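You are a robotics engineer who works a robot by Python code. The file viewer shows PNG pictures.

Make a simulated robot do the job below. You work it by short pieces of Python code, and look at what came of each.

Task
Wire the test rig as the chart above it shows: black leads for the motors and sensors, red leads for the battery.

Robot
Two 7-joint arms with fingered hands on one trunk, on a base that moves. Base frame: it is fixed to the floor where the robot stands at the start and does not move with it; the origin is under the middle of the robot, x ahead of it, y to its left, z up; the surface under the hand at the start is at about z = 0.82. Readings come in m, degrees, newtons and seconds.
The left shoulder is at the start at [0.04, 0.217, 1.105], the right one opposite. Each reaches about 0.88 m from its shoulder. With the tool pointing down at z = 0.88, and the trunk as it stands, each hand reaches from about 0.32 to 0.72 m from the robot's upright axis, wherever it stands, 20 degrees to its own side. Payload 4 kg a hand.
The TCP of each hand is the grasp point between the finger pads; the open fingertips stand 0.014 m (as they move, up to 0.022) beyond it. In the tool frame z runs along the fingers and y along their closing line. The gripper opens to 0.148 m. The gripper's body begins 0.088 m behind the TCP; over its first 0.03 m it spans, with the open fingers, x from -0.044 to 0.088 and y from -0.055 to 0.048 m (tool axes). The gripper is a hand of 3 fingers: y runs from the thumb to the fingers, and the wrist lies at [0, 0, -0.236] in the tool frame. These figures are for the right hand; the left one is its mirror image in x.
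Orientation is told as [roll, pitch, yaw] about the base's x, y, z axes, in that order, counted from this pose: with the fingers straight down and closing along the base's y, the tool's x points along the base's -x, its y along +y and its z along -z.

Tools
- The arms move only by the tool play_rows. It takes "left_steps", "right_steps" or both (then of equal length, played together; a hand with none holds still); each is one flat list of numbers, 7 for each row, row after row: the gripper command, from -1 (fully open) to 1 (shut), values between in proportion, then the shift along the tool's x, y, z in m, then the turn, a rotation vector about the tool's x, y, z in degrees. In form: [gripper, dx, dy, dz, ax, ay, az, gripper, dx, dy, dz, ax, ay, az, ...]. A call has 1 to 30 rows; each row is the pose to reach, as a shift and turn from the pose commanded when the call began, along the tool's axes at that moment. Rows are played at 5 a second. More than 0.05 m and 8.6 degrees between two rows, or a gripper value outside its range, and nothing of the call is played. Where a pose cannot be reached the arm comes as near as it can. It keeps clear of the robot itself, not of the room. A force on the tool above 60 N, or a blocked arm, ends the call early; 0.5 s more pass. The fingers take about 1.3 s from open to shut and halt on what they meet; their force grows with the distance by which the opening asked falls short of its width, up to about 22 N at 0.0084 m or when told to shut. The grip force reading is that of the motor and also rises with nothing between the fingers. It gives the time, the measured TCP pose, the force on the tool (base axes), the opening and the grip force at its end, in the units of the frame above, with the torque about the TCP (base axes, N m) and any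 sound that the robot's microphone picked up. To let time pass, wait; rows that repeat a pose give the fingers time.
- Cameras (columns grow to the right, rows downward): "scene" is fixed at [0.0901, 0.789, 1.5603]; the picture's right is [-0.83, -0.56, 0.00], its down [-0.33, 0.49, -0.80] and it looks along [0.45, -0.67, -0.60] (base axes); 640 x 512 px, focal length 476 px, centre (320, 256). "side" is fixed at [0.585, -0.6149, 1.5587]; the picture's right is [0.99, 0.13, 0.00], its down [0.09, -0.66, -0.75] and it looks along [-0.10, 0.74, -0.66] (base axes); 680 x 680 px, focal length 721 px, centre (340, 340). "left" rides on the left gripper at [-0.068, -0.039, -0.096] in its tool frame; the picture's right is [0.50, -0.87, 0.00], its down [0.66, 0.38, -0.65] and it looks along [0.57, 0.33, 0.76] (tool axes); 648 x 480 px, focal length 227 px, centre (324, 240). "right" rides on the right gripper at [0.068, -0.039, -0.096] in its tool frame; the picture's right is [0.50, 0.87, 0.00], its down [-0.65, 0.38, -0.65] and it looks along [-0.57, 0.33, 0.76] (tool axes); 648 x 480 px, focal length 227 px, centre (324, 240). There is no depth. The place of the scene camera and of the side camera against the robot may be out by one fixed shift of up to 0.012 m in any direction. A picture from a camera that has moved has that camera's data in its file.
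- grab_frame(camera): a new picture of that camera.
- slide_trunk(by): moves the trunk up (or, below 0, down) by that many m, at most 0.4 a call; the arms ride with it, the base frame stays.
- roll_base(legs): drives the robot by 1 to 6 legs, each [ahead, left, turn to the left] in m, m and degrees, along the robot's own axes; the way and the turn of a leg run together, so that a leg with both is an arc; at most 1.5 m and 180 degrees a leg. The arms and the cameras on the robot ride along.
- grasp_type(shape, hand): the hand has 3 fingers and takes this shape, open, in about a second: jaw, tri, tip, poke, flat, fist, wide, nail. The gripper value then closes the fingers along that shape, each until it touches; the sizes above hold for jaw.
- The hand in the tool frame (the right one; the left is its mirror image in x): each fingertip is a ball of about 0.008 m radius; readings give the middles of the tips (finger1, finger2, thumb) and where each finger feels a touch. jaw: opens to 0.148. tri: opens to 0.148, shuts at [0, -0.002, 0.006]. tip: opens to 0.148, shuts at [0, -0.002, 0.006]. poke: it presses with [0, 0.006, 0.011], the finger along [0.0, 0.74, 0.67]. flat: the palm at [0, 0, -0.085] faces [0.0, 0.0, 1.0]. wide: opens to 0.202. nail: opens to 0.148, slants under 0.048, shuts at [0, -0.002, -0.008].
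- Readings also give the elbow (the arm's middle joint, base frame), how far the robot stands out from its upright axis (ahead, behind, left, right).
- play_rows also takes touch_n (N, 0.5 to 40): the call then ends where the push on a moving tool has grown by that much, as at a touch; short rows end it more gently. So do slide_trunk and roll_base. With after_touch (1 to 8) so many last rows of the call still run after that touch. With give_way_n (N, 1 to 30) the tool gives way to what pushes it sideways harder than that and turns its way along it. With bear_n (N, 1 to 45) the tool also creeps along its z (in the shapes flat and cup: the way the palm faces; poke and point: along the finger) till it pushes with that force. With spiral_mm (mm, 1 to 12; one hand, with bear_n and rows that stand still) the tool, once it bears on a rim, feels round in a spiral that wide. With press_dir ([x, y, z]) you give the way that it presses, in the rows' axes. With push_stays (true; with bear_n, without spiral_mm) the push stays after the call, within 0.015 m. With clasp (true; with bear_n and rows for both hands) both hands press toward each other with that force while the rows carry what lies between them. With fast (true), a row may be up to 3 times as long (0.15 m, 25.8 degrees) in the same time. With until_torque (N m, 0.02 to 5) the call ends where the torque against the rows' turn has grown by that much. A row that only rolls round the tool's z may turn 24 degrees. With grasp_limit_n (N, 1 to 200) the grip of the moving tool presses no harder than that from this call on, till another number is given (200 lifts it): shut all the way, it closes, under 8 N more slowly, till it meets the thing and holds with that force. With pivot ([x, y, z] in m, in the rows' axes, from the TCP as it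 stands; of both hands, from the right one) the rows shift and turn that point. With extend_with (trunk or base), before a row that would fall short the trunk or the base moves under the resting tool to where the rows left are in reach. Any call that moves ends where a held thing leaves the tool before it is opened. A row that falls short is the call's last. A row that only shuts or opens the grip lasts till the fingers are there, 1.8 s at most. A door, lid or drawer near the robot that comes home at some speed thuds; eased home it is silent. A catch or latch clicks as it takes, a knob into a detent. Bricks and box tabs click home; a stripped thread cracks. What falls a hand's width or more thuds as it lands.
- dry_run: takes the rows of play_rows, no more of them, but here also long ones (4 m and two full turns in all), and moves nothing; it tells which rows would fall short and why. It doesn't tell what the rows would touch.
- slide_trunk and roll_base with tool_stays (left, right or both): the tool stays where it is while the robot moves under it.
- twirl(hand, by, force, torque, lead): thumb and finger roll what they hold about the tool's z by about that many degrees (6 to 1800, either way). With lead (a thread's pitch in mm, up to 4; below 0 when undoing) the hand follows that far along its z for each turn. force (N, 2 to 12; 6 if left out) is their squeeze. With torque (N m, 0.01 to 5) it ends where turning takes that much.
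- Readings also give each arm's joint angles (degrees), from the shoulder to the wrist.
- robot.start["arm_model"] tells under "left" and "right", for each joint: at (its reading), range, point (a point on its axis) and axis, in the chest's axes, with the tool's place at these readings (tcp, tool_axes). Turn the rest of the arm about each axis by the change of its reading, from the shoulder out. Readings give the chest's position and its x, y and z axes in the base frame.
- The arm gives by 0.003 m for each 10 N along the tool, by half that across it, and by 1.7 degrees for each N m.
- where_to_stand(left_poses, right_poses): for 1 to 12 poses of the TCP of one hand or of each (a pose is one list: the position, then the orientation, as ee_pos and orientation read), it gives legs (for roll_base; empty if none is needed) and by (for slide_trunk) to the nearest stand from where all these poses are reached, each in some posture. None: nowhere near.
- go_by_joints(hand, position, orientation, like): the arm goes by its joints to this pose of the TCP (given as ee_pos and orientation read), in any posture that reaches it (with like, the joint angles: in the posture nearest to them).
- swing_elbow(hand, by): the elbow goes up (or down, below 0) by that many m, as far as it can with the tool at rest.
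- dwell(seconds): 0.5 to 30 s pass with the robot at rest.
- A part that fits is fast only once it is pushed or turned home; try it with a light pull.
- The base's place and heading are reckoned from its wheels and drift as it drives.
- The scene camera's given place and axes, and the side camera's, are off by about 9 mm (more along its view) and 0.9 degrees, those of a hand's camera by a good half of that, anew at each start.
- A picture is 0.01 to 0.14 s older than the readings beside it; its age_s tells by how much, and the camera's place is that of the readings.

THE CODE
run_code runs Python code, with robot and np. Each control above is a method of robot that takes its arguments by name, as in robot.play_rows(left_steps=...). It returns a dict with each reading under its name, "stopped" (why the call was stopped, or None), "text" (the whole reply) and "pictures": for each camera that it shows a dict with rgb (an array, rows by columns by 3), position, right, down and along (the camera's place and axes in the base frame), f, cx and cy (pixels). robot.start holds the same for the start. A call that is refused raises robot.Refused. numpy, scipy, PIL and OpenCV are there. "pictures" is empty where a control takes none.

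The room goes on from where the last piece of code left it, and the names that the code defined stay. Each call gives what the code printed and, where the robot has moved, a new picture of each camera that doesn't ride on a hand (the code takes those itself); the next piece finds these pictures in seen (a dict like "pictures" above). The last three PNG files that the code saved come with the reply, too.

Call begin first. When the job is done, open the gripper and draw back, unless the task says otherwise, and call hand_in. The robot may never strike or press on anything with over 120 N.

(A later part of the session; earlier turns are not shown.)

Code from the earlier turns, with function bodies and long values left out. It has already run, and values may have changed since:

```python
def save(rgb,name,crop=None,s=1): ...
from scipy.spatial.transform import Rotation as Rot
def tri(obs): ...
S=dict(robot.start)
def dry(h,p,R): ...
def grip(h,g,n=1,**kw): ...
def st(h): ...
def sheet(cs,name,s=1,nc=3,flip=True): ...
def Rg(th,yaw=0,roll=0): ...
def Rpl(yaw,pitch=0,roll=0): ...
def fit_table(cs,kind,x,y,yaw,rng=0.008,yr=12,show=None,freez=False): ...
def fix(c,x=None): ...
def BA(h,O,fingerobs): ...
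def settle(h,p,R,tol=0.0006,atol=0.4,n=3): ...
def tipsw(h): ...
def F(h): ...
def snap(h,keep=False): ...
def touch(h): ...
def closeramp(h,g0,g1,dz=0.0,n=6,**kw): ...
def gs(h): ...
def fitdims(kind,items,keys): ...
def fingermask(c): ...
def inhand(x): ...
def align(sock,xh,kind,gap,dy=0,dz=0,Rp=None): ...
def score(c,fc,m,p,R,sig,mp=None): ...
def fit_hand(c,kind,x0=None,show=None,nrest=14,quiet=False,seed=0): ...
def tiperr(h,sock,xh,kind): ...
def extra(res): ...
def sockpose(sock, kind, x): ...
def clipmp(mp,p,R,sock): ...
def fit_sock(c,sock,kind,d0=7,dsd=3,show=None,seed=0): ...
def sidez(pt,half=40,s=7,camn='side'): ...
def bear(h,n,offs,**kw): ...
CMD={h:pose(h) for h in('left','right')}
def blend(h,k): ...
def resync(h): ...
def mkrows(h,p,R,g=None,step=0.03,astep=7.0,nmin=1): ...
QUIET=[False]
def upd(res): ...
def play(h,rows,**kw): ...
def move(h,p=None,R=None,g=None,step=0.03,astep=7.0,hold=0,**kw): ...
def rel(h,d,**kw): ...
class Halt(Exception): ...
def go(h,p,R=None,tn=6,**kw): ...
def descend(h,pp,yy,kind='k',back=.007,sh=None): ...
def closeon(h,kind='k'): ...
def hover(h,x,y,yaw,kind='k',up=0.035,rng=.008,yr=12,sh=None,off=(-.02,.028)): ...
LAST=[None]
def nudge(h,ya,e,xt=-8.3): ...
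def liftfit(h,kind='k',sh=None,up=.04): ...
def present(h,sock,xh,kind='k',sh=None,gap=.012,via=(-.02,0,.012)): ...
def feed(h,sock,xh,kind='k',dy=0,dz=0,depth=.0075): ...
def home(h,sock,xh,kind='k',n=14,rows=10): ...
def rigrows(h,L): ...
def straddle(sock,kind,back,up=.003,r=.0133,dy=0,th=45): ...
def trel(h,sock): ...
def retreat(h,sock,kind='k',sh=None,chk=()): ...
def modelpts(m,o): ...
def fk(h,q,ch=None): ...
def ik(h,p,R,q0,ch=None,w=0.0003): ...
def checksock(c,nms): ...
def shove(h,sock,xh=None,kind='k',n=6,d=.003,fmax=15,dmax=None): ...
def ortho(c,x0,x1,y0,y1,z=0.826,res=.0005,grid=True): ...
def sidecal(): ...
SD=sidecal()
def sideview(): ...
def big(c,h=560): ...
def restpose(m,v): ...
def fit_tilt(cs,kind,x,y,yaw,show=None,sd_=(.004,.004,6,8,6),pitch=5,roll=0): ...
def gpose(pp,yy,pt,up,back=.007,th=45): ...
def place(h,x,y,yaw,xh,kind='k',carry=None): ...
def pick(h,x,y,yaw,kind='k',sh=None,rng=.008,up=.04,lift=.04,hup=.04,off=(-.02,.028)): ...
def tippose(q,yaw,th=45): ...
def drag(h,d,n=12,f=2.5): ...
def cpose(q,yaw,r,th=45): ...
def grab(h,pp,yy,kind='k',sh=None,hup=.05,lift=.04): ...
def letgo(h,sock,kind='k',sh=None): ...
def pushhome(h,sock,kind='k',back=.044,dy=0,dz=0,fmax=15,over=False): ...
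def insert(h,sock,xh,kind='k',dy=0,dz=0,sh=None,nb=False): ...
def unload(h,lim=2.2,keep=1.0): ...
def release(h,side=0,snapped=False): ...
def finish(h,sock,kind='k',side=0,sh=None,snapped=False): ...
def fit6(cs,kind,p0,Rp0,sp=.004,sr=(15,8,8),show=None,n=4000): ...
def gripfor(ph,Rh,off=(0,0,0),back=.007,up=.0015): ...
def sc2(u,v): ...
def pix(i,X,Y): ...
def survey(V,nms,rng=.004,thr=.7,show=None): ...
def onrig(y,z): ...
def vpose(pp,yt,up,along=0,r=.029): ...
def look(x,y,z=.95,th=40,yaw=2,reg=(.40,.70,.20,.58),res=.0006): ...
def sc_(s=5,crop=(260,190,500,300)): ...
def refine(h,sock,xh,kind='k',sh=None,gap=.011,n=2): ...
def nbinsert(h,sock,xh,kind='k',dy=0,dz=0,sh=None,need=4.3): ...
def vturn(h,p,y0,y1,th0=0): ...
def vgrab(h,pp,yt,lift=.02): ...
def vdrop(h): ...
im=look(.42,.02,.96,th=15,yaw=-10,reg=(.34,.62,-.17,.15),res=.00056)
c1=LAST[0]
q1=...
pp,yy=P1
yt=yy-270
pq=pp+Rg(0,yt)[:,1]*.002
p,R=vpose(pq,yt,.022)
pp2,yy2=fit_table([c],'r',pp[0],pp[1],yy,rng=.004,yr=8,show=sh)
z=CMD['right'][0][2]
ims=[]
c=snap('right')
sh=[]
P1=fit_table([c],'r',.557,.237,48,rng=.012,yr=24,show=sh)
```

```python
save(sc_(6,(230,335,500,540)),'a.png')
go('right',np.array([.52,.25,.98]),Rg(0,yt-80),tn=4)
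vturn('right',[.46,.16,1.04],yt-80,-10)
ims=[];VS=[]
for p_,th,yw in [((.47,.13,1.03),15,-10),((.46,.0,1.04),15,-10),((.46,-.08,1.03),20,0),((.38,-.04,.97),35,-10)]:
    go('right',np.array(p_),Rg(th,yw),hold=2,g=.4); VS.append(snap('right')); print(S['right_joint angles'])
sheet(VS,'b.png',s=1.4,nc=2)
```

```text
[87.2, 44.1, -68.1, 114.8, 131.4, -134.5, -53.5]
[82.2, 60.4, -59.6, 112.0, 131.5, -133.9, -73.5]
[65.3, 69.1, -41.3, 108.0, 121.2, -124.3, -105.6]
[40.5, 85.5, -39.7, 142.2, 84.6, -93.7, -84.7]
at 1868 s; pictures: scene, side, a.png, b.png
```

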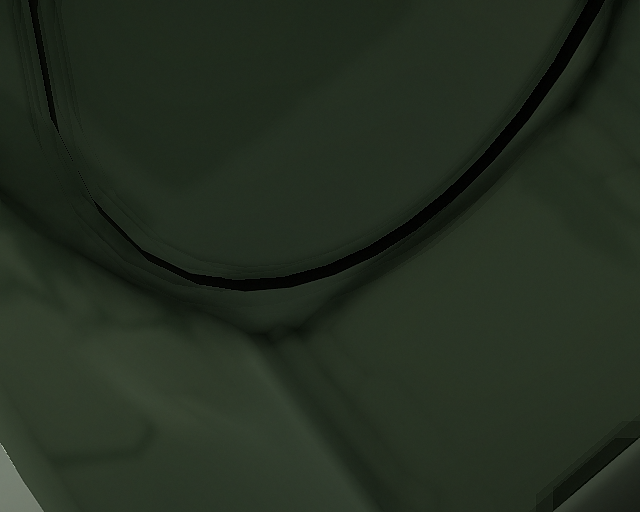

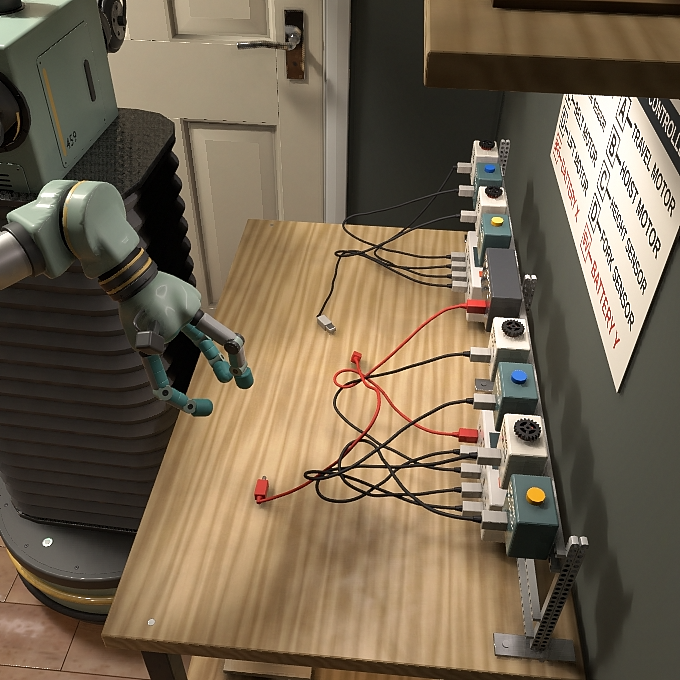

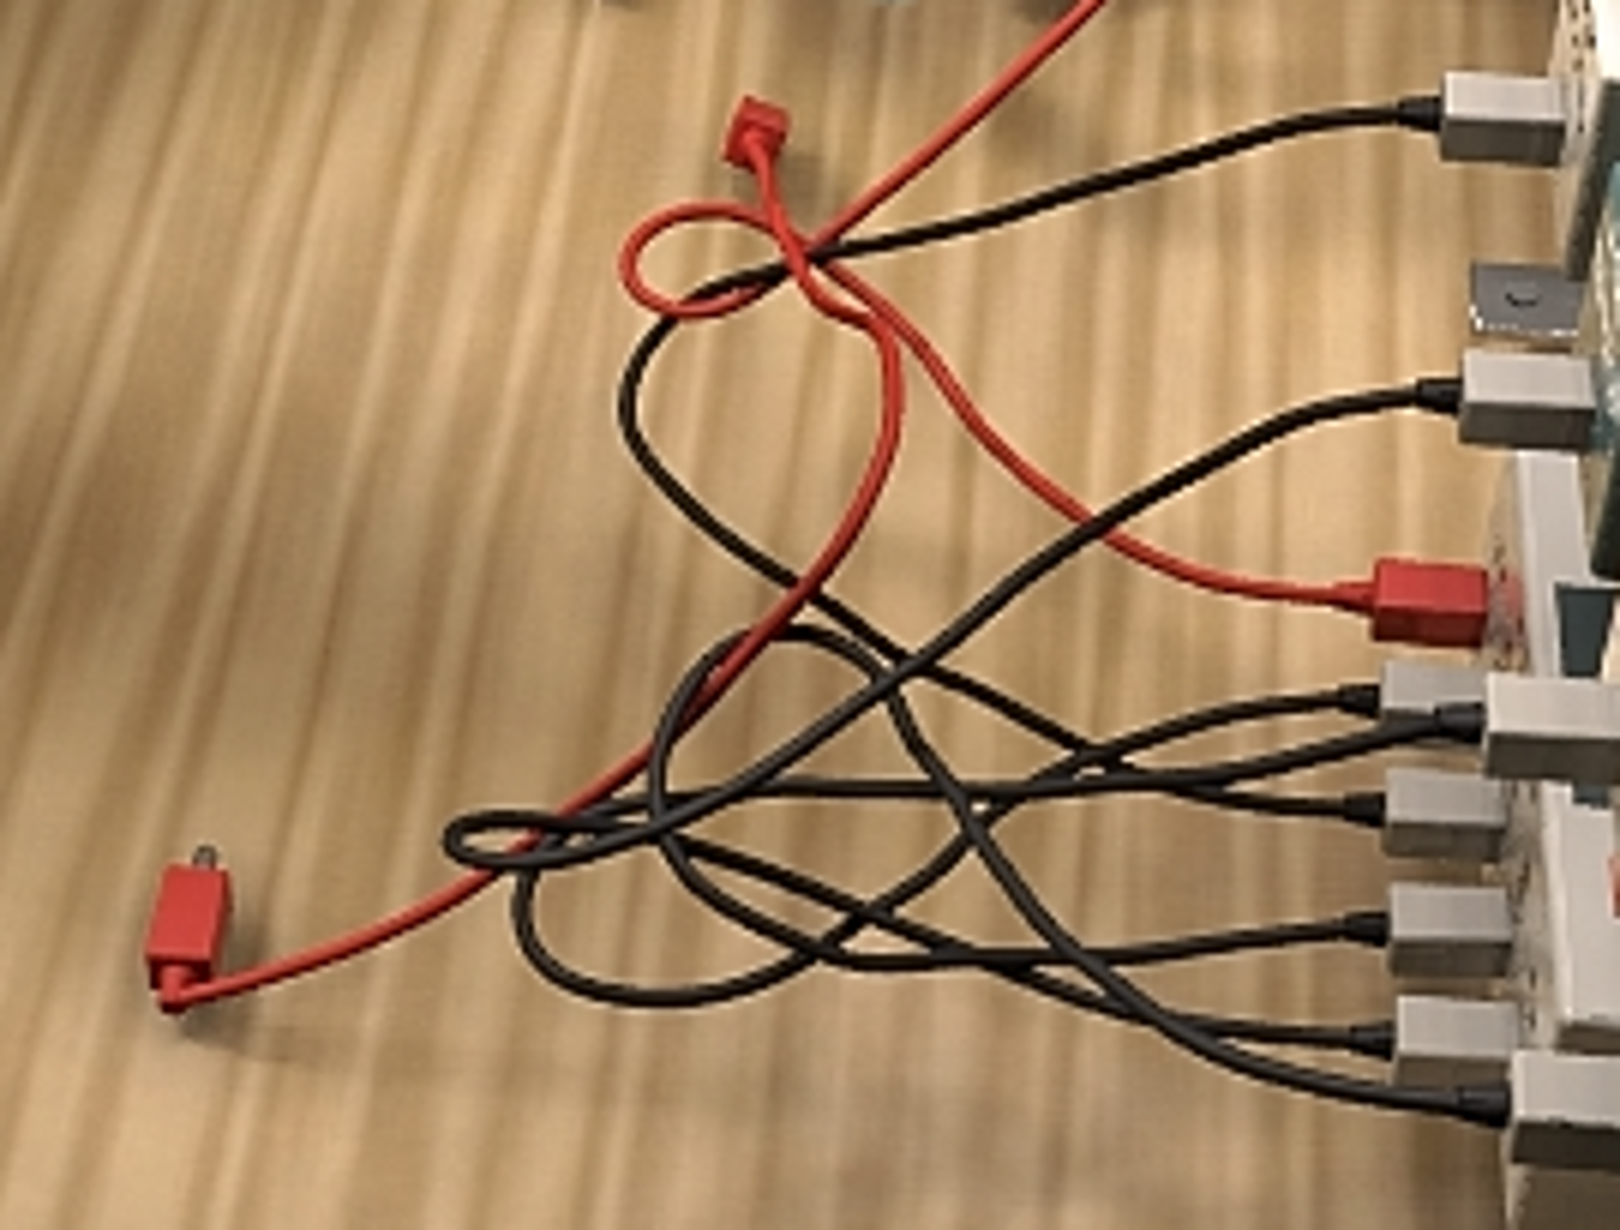

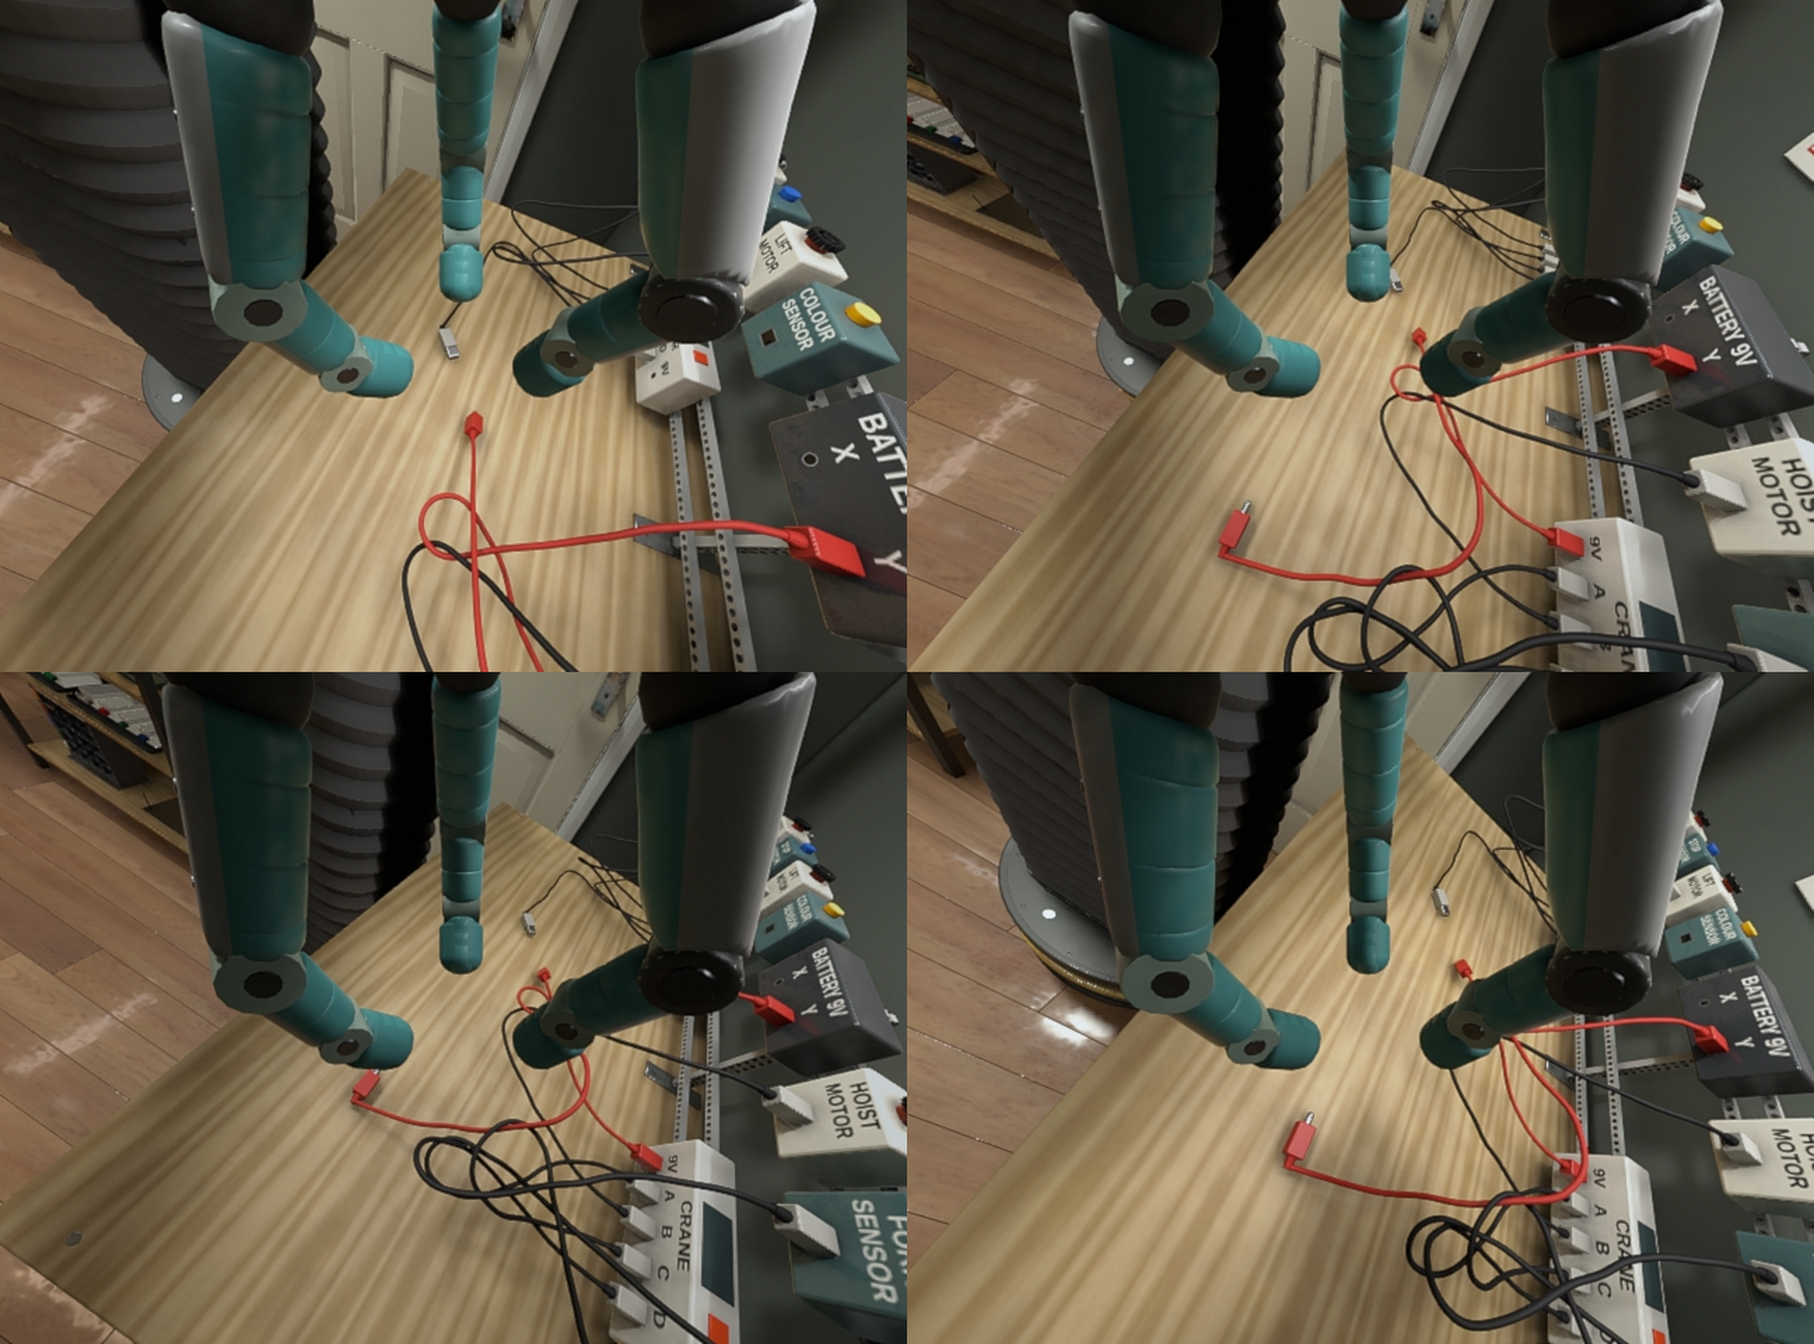

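```python
obs=[(fix(VS[0]),309.4,176.4),(fix(VS[1]),283,240.7),(fix(VS[3]),250.1,269.3),(SD,356.2,356.7)]
pq,r=tri(obs[:3]); print(pq,r,tri(obs))
sh=[]; p6,R6=fit6([VS[0],VS[1]],'r',pq,Rpl(115,40,45),sp=.003,sr=(25,15,15),show=sh); print(R6.round(2))
save(np.hstack(sh),'c.png',s=.8)
print('loop',tri([(fix(VS[1]),648-(1400-907)/1.4,480-578/1.4),(fix(VS[3]),648-(1500-907)/1.4,480-(1200-672)/1.4)]))
q1=[100,40,-110,105,120,-85,20]
for p_,th,y_ in [((.515,.18,.845),0,-155),((.47,.12,1.0),0,-140),((.44,.05,1.15),15,-90),((.44,.0,1.28),40,-45),((.43,.02,1.37),55,-20)]:
    q1,e,mg,el=ik('right',np.array(p_),Rg(th,y_),q1); print(q1.round(0),'%.4f'%e,round(mg),el.round(2))
```

```text
[0.5154 0.1747 0.8375] [array([0.9, 0.5]), array([-0.7, -0.2]), array([-0. , -0.2])] (array([0.5143, 0.1732, 0.8391]), [array([1.7, 0.2]), array([-0.2, -0. ]), array([-0.1, -0. ]), array([ 1.1, -0.2])])
fit6 [0.5164 0.1737 0.8385] v [  1.   -0.9   1.1 -12.1 -14.2 -14.6] [  0.9  -1.1   1.4 -12.4 -14.2 -14.7] sc 0.79
[[ 0.   -0.95  0.3 ]
 [ 0.82  0.17  0.55]
 [-0.58  0.24  0.78]]
loop (array([ 0.5367, -0.0627,  0.9104]), [array([-0. ,  0.9]), array([-0.1, -0.8])])
[  96.   28. -117.   87.  119.  -78.   53.] 0.0000 30 [ 0.35 -0.01  1.19]
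[ 114.   41. -115.  101.  135.  -95.   42.] 0.0000 29 [ 0.28 -0.08  1.28]
[ 137.   39. -124.   97.  155. -120.   -3.] 0.0001 9 [ 0.23 -0.07  1.38]
[ 147.   46. -111.  108.  142. -134.  -37.] 0.0000 22 [ 0.17 -0.11  1.39]
[ 145.   53.  -91.  113.  131. -132.  -62.] 0.0000 25 [ 0.15 -0.14  1.37]
at 1868 s; pictures: c.png
```

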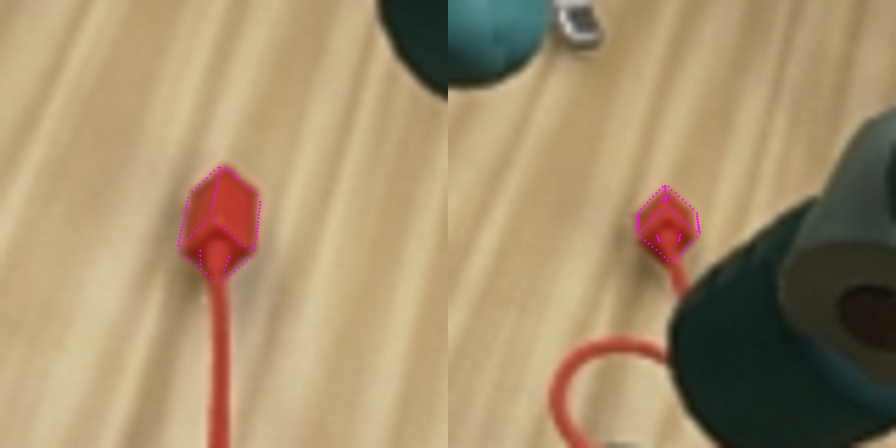

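```python
go('right',np.array([.43,.08,1.03]),Rg(15,-10),g=.56)
vturn('right',[.50,.22,.97],-10,-180,th0=15); st('right')
Rp=Rpl(90,25); Rv=np.array([Rp[:,0],-Rp[:,1],-Rp[:,2]]).T
def vp(q,R,up=0): return q-R@[0,-.005,.006]-R[:,2]*up
go('right',vp(p6,Rv,.06),Rv,tn=4); go('right',vp(p6,Rv,.026),Rv,tn=3,step=.008,hold=2)
c=snap('right'); sh=[]; p7,R7=fit6([c,VS[0]],'r',p6,R6,sp=.002,sr=(6,5,5),show=sh,n=1500); st('right')
save(np.hstack([big(c)]+sh[:1]),'a.png',s=.8)
```

```text
right p [0.4998, 0.2194, 0.9697] o [0.1, 0.2, -90.1] F [0.2, 0.0, -0.8] w 0.0326 ff 0.1 q [104.6, 28.2, -105.9, 93.2, 131.5, -96.3, 91.2] el [0.3402, -0.0122, 1.2437]
fit6 [0.5174 0.1756 0.8339] v [ 0.9  1.9 -4.6  3.7 -2.2  4. ] [ 0.9  1.9 -4.6  3.7 -2.3  4. ] sc 0.76
right p [np.float64(0.5217652418448427), np.float64(0.18690921168648006), np.float64(0.8679944007844945)] o [np.float64(-0.0069432298141317164), np.float64(-24.970957929841997), np.float64(-90.10975966239518)] F [-0.7, 1.1, 0.0] w 0.0326 ff 0.1 q [97.6, 13.2, -120.4, 80.4, 124.0, -103.5, 97.5] el [0.3707, 0.0761, 1.2004]
at 1889 s; pictures: scene, side, a.png
```

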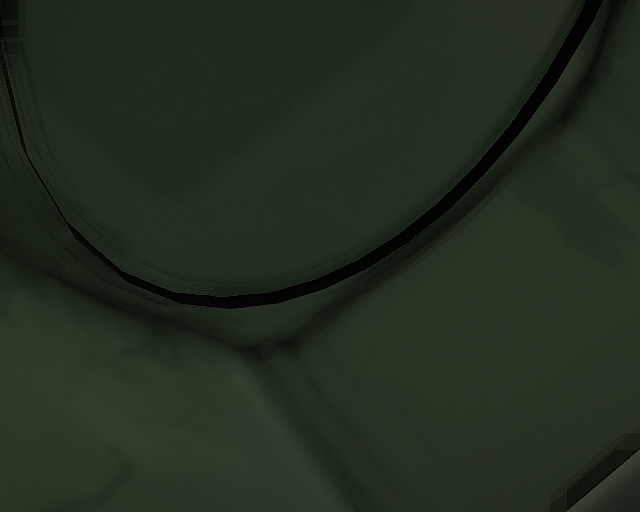

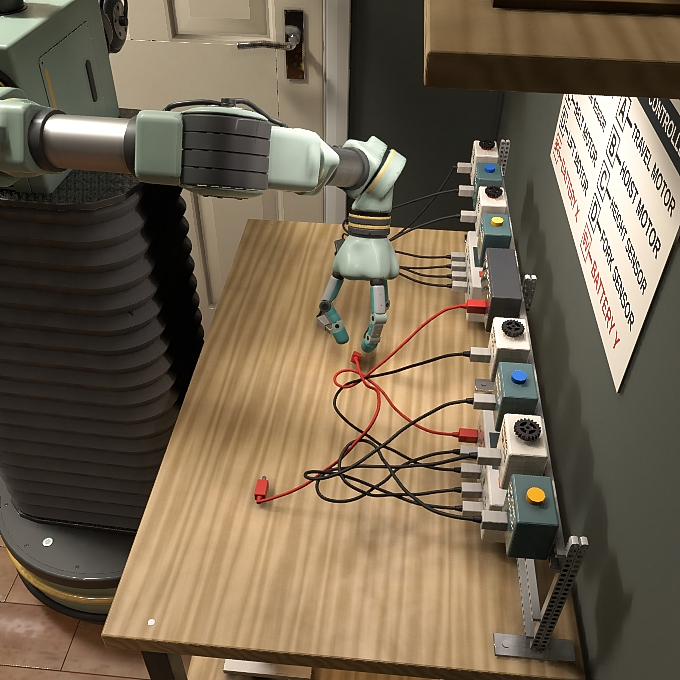

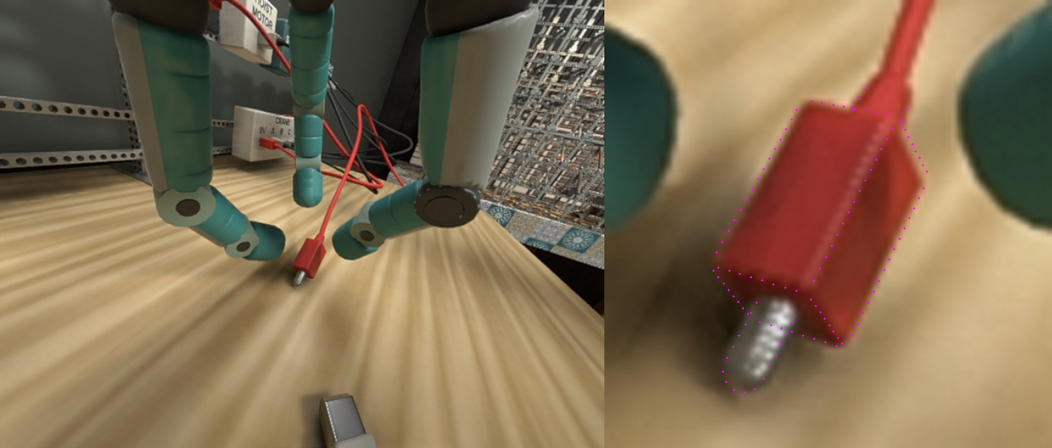

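```python
Rp=Rpl(90,18); Rv=np.array([Rp[:,0],-Rp[:,1],-Rp[:,2]]).T
QUIET[0]=True; move('right',vp(np.array([.5174,.1745,.8355]),Rv),Rv,step=.002,touch_n=2.5); QUIET[0]=False
play('right',[[g,0,0,0,0,0,0] for g in(.6,.63,.66,.69,.72,.75,.78,.82,.88,.88)]); gs('right')
rel('right',[0,0,.03],step=.006,touch_n=4,hold=1); gs('right'); c=snap('right')
ims=[]
for p_,th,y_ in [((.48,.14,.98),0,-150),((.45,.08,1.09),8,-110),((.44,.04,1.17),20,-80)]:
    go('right',np.array(p_),Rg(th,y_),tn=4,step=.015,hold=1); print(F('right'),S['right_width'],S['right_joint angles']); ims.append(sc_(2,(200,200,500,560)))
save(np.hstack(ims),'b.png'); save(big(c),'c.png',s=.7)
```

```text
w 0.0195 ff 22.3 F [-0.2 -0.9  0.4] tips [[0.0053, 0.0067, 0.0012], [-0.008, 0.0079, 0.0025], [-0.0002, -0.0156, 0.0053]] ['right_touch: [[0.0023, 0.0016, 0.0047], [-0.0038, 0.0044, 0.0021], [0.0015, -0.0108, 0.0041]]']
w 0.0195 ff 22.2 F [ 0.6 -1.2 -0.9] tips [[0.0053, 0.0067, 0.0012], [-0.008, 0.0082, 0.0024], [-0.0002, -0.0156, 0.0053]] ['right_touch: [[0.0033, 0.0029, 0.0042], [-0.0034, 0.0035, 0.0035], [0.0009, -0.0107, 0.005]]']
[0.1 0.  0.5] 0.0195 [103.3, 40.7, -101.2, 99.6, 131.8, -103.7, 60.0]
[ 0.3  0.4 -0.3] 0.0194 [116.2, 43.6, -100.5, 98.1, 153.4, -128.8, 29.1]
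[-0.2 -0.4 -0.4] 0.0194 [132.6, 41.6, -111.3, 99.8, 157.3, -136.2, 1.3]
at 1913 s; pictures: scene, side, b.png, c.png
```

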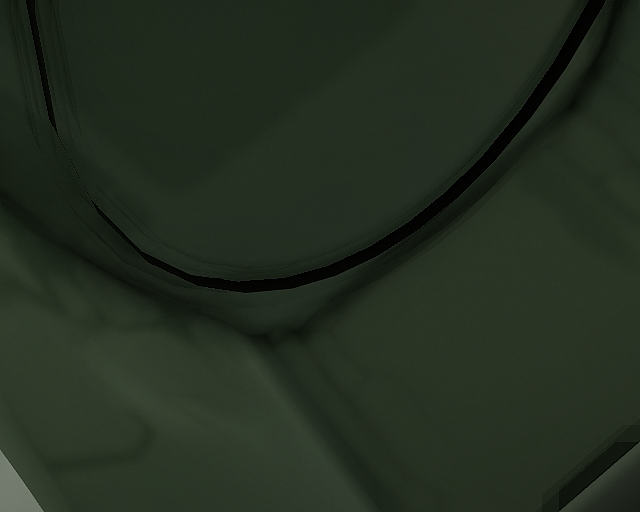

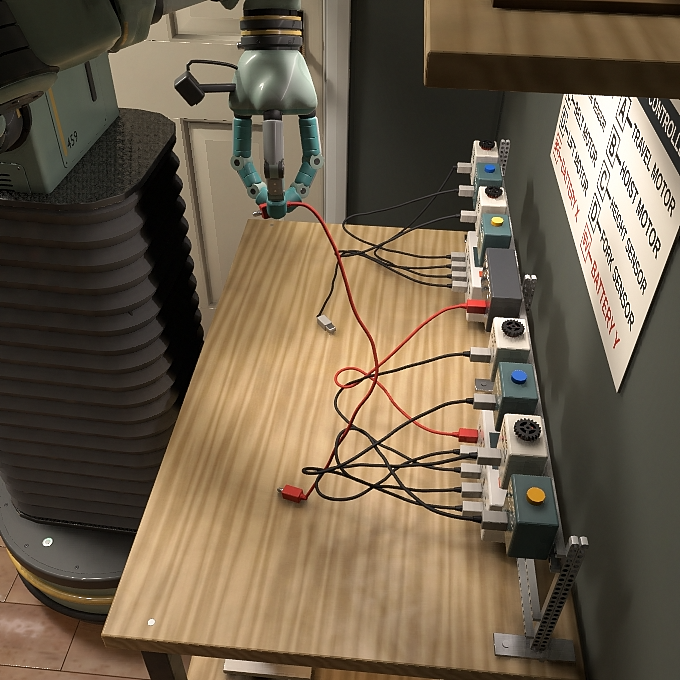

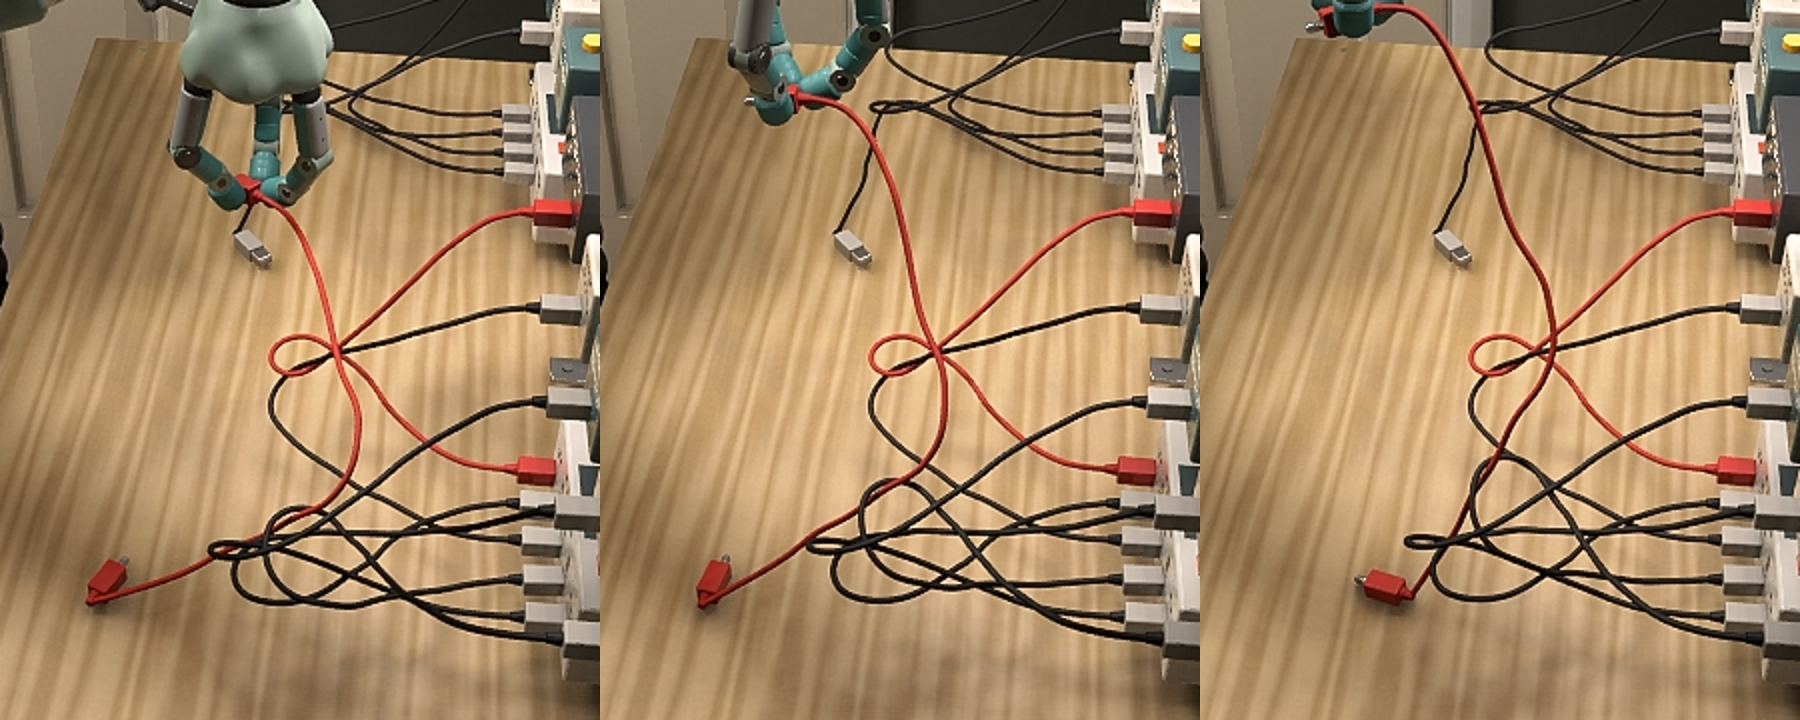

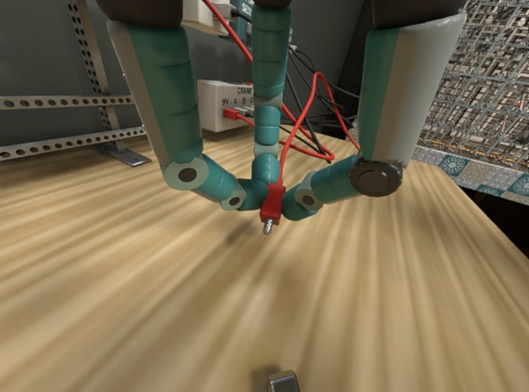

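```python
ims=[]
for p_,th,y_ in [((.45,.03,1.23),32,-65),((.455,.02,1.285),42,-55),((.455,.02,1.335),50,-50)]:
    go('right',np.array(p_),Rg(th,y_),tn=3,step=.012,hold=2); print(F('right'),S['right_width'],S['right_joint angles']); ims.append(sc_(2,(200,200,500,560)))
save(np.hstack(ims),'a.png')
```

```text
[ 0.   0.4 -1. ] 0.0194 [141.1, 38.4, -115.1, 101.0, 152.4, -137.4, -13.5]
[-1.  -0.4 -0.8] 0.0192 [146.2, 38.3, -114.3, 102.7, 145.8, -138.9, -24.2]
[ 0.3  0.6 -0.4] 0.0192 [150.3, 37.4, -113.3, 103.1, 141.6, -139.5, -30.0]
at 1922 s; pictures: scene, side, a.png
```

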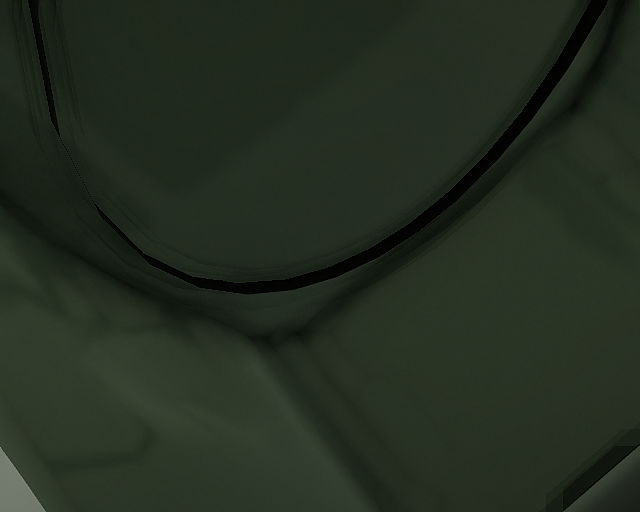

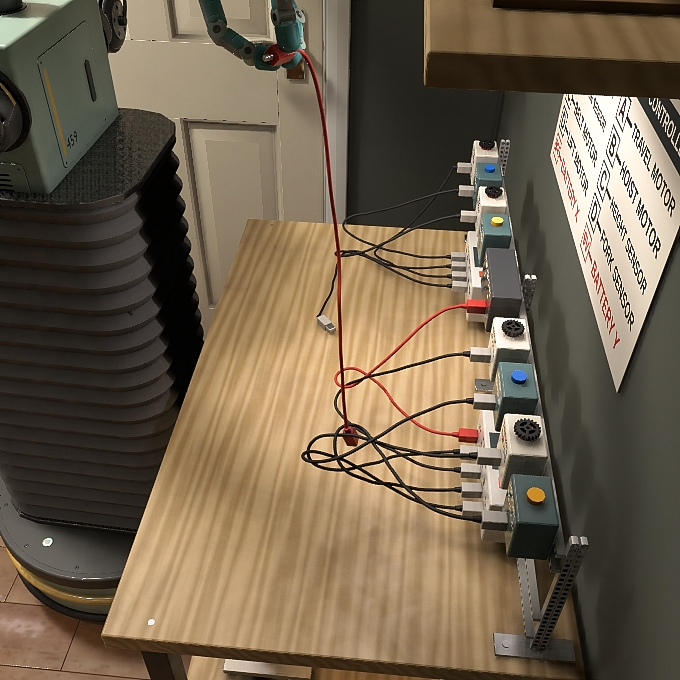

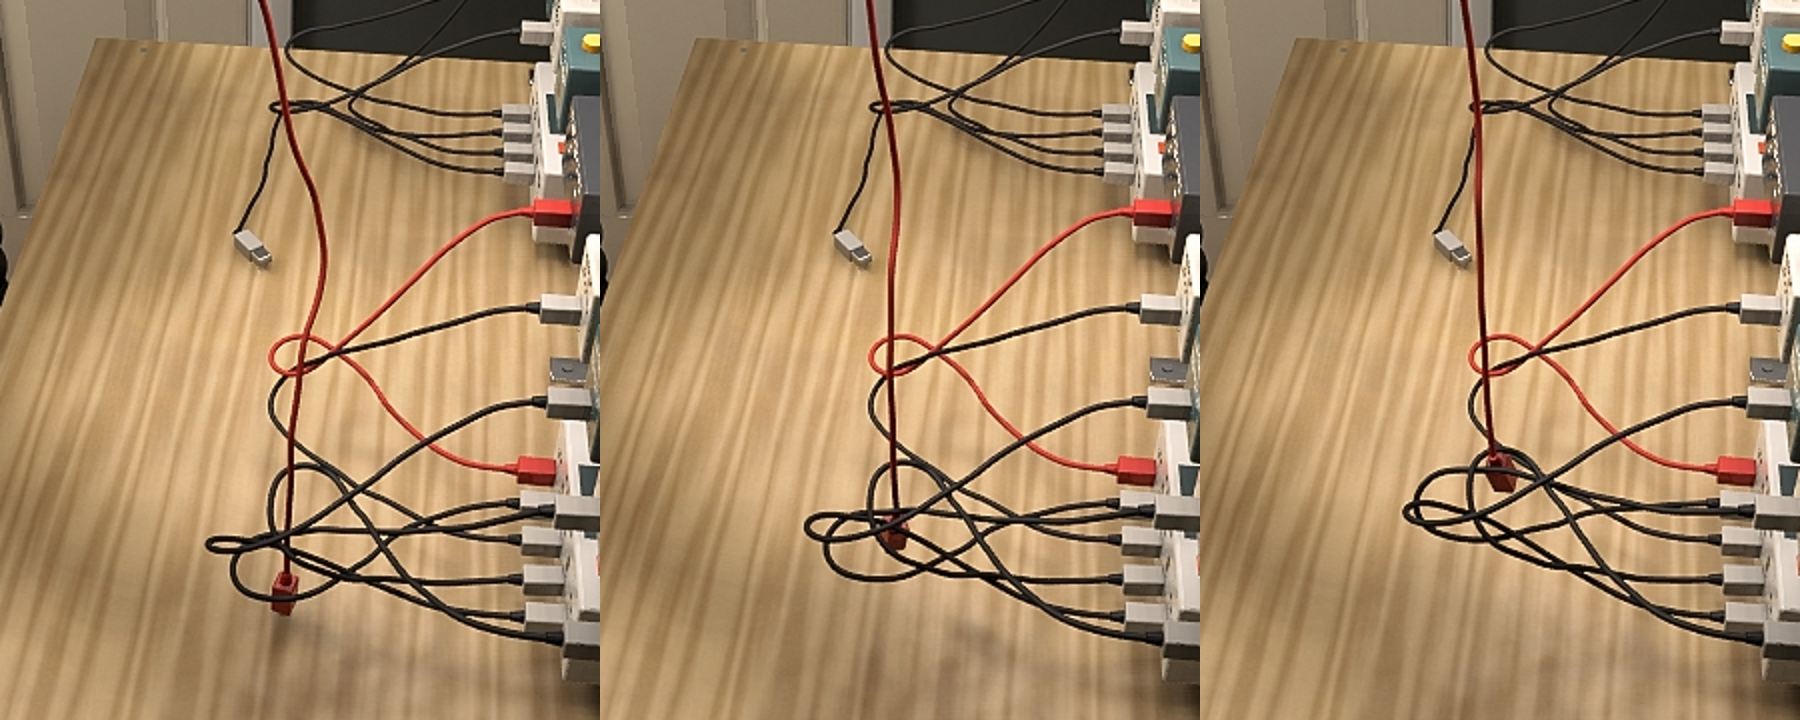

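```python
ims=[]
for p_,th,y_ in [((.475,-.05,1.36),54,-45),((.48,-.07,1.39),58,-42),((.48,-.07,1.42),62,-42)]:
    go('right',np.array(p_),Rg(th,y_),tn=3,step=.01,hold=2); print(F('right'),S['right_width'],S['right_joint angles']); ims.append(sc_(3,(260,330,460,560)))
save(np.hstack(ims),'b.png')
```

```text
[-0.7 -0.6 -0.5] 0.0192 [144.8, 47.3, -103.7, 99.8, 128.8, -141.5, -45.7]
[-0.6 -0.6 -0.9] 0.0191 [142.8, 49.2, -97.6, 97.5, 122.2, -141.2, -54.3]
[ 0.6  0.  -0.6] 0.0191 [143.6, 47.7, -95.9, 95.4, 119.2, -142.0, -56.8]
at 1931 s; pictures: scene, side, b.png
```

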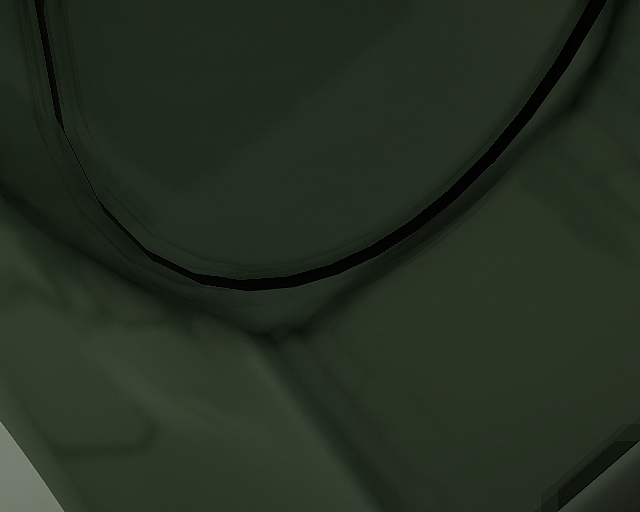

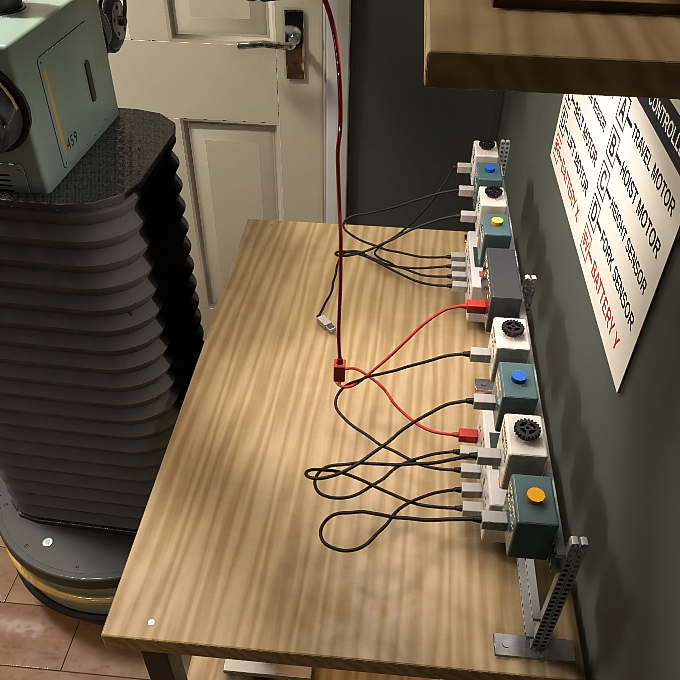

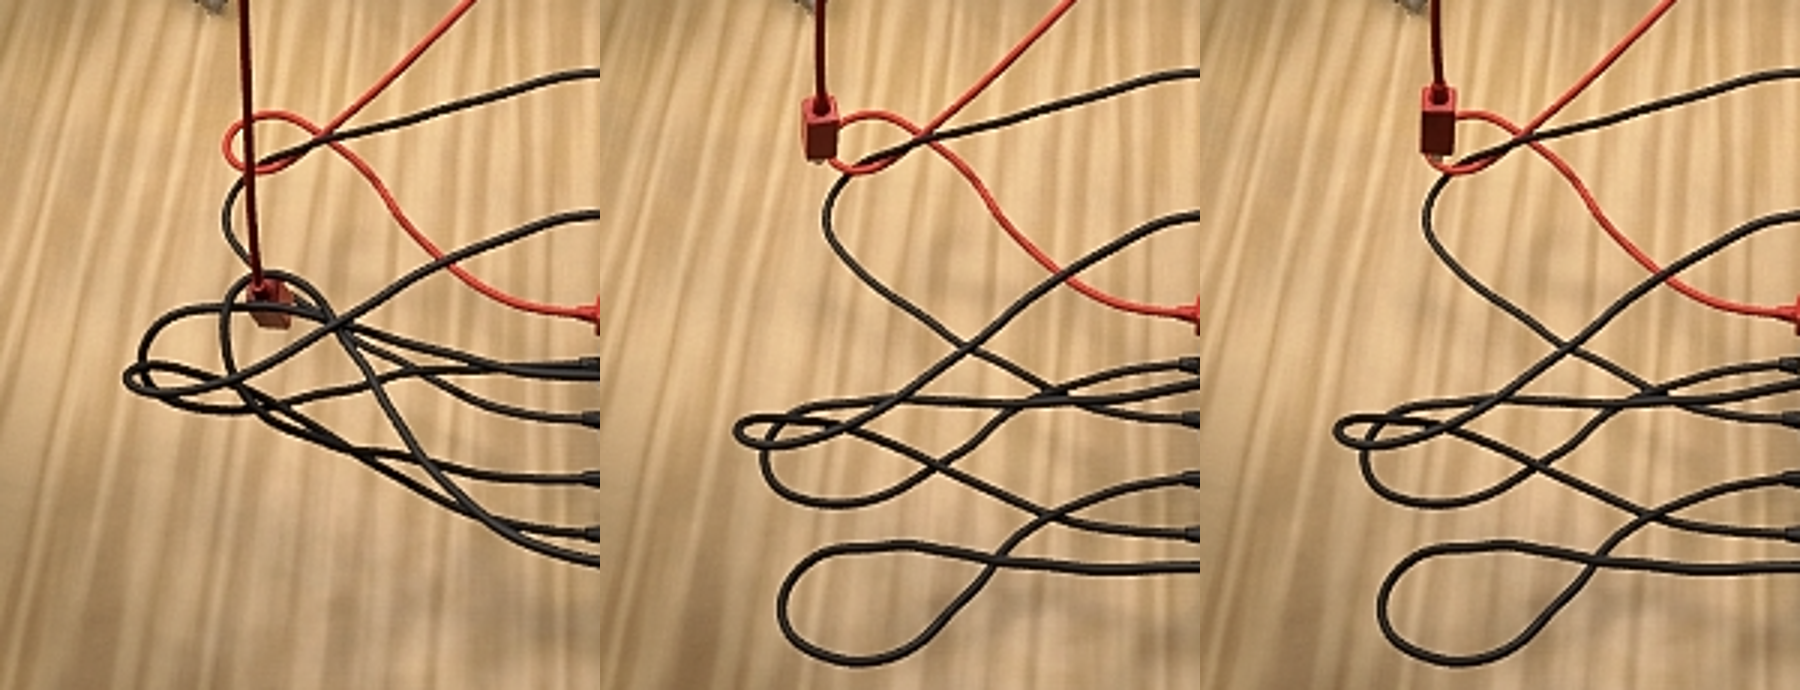

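```python
ims=[]
for p_,th,y_ in [((.44,.17,1.42),58,-50),((.50,.18,1.34),45,-70),((.555,.185,1.275),35,-80)]:
    go('right',np.array(p_),Rg(th,y_),tn=3,step=.015,hold=4); print(F('right'),S['right_width'],S['right_joint angles'])
upd(robot.dwell(seconds=2)); ims.append(sc_(3,(260,200,500,420)))
for p_,th,y_ in [((.545,.185,1.245),30,-85),((.50,.18,1.205),22,-90)]:
    go('right',np.array(p_),Rg(th,y_),tn=3,step=.008,hold=2); print(F('right'),S['right_width'],S['right_joint angles']); ims.append(sc_(3,(260,200,500,420)))
save(np.hstack(ims),'c.png',s=.85)
```

```text
[ 0.1  0.4 -0.2] 0.0191 [158.4, 12.2, -115.7, 87.5, 151.6, -139.6, -27.9]
[ 0.  -0.7  0.2] 0.0191 [147.1, 0.9, -129.9, 65.4, 164.3, -138.5, -21.8]
>> right hand out of reach, approached as far as the arm can: row 1 (row 1: joint 5 at its end (1 is at the shoulder); short by 0.008 m and 1.0 degrees)
right p [0.5048, 0.1786, 1.3338] o [-44.6, -0.4, 19.4] F [0.1, 0.2, -0.5] w 0.0191 ff 21.6 q [146.1, 0.9, -130.0, 64.3, 163.9, -138.1, -21.8] el [0.2344, 0.154, 1.4657]
Traceback (most recent call last):
  File "code158", line 3, in <module>
    go('right',np.array(p_),Rg(th,y_),tn=3,step=.015,hold=4); print(F('right'),S['right_width'],S['right_joint angles'])
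    ~~^^^^^^^^^^^^^^^^^^^^^^^^^^^^^^^^^^^^^^^^^^^^^^^^^^^^^^
  File "code30", line 43, in go
    if e>.005: st(h); raise Halt('short by %.3f'%e)
                      ^^^^^^^^^^^^^^^^^^^^^^^^^^^^^
Halt: short by 0.078
at 1949 s; pictures: scene, side
```

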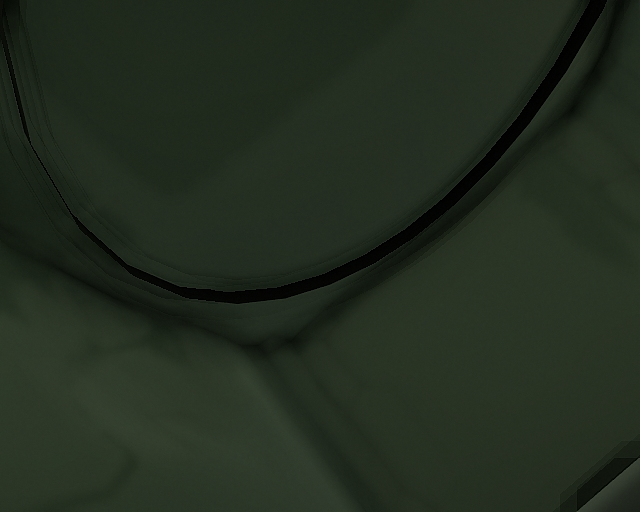

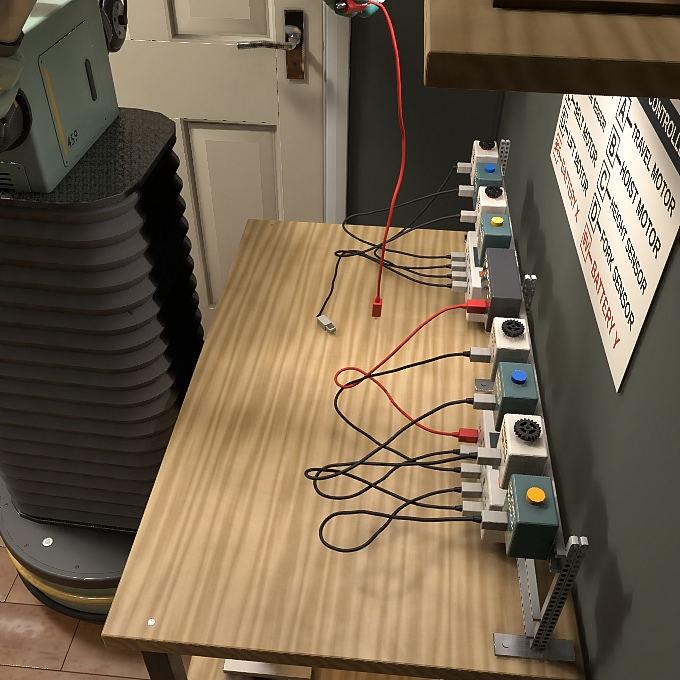

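```python
resync('right')
def Rf(t,yt): return Rot.from_euler('y',-t,degrees=True).as_matrix()@Rg(0,yt)
PATH=[((.52,.18,1.32),50,-70),((.55,.18,1.29),50,-90),((.545,.18,1.255),45,-100),((.50,.178,1.21),38,-110),((.44,.175,1.12),25,-130),((.40,.175,1.02),12,-160),((.41,.20,.94),5,-200),((.48,.23,.89),0,-235),((.57,.245,.86),0,-255)]
q1=S['right_joint angles']
for p_,t_,y_ in PATH:
    q1,e,mg,el=ik('right',np.array(p_),Rf(t_,y_),q1); print(q1.round(0),'%.4f'%e,round(mg),el.round(2))
print(dry('right',np.array(PATH[0][0]),Rf(*PATH[0][1:])))
```

```text
[ 140.   38. -101.  105.  116.  -96.  -14.] 0.0000 30 [ 0.22 -0.06  1.4 ]
[ 136.   37. -103.  104.  110.  -90.    5.] 0.0000 34 [ 0.23 -0.06  1.39]
[ 135.   37. -106.  105.  112.  -89.   15.] 0.0000 35 [ 0.24 -0.06  1.39]
[ 138.   39. -110.  113.  118.  -88.   29.] 0.0000 31 [ 0.22 -0.07  1.39]
[ 137.   40. -118.  123.  122.  -83.   52.] 0.0000 21 [ 0.23 -0.08  1.38]
[ 128.   39. -122.  127.  120.  -79.   83.] 0.0000 17 [ 0.26 -0.07  1.34]
[ 114.   34. -122.  120.  115.  -76.  122.] 0.0000 24 [ 0.31 -0.04  1.29]
[ 105.   24. -122.   97.  123.  -75.  142.] 0.0000 25 [0.35 0.01 1.24]
[  97.   14. -121.   67.  131.  -78.  144.] 0.0000 26 [0.37 0.08 1.2 ]
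every row is in reach
right fingertips at the last pose, as now bent (base frame): [[0.517, 0.186, 1.314], [0.525, 0.19, 1.323], [0.528, 0.166, 1.322]]
at 1950 s; pictures: scene, side
```

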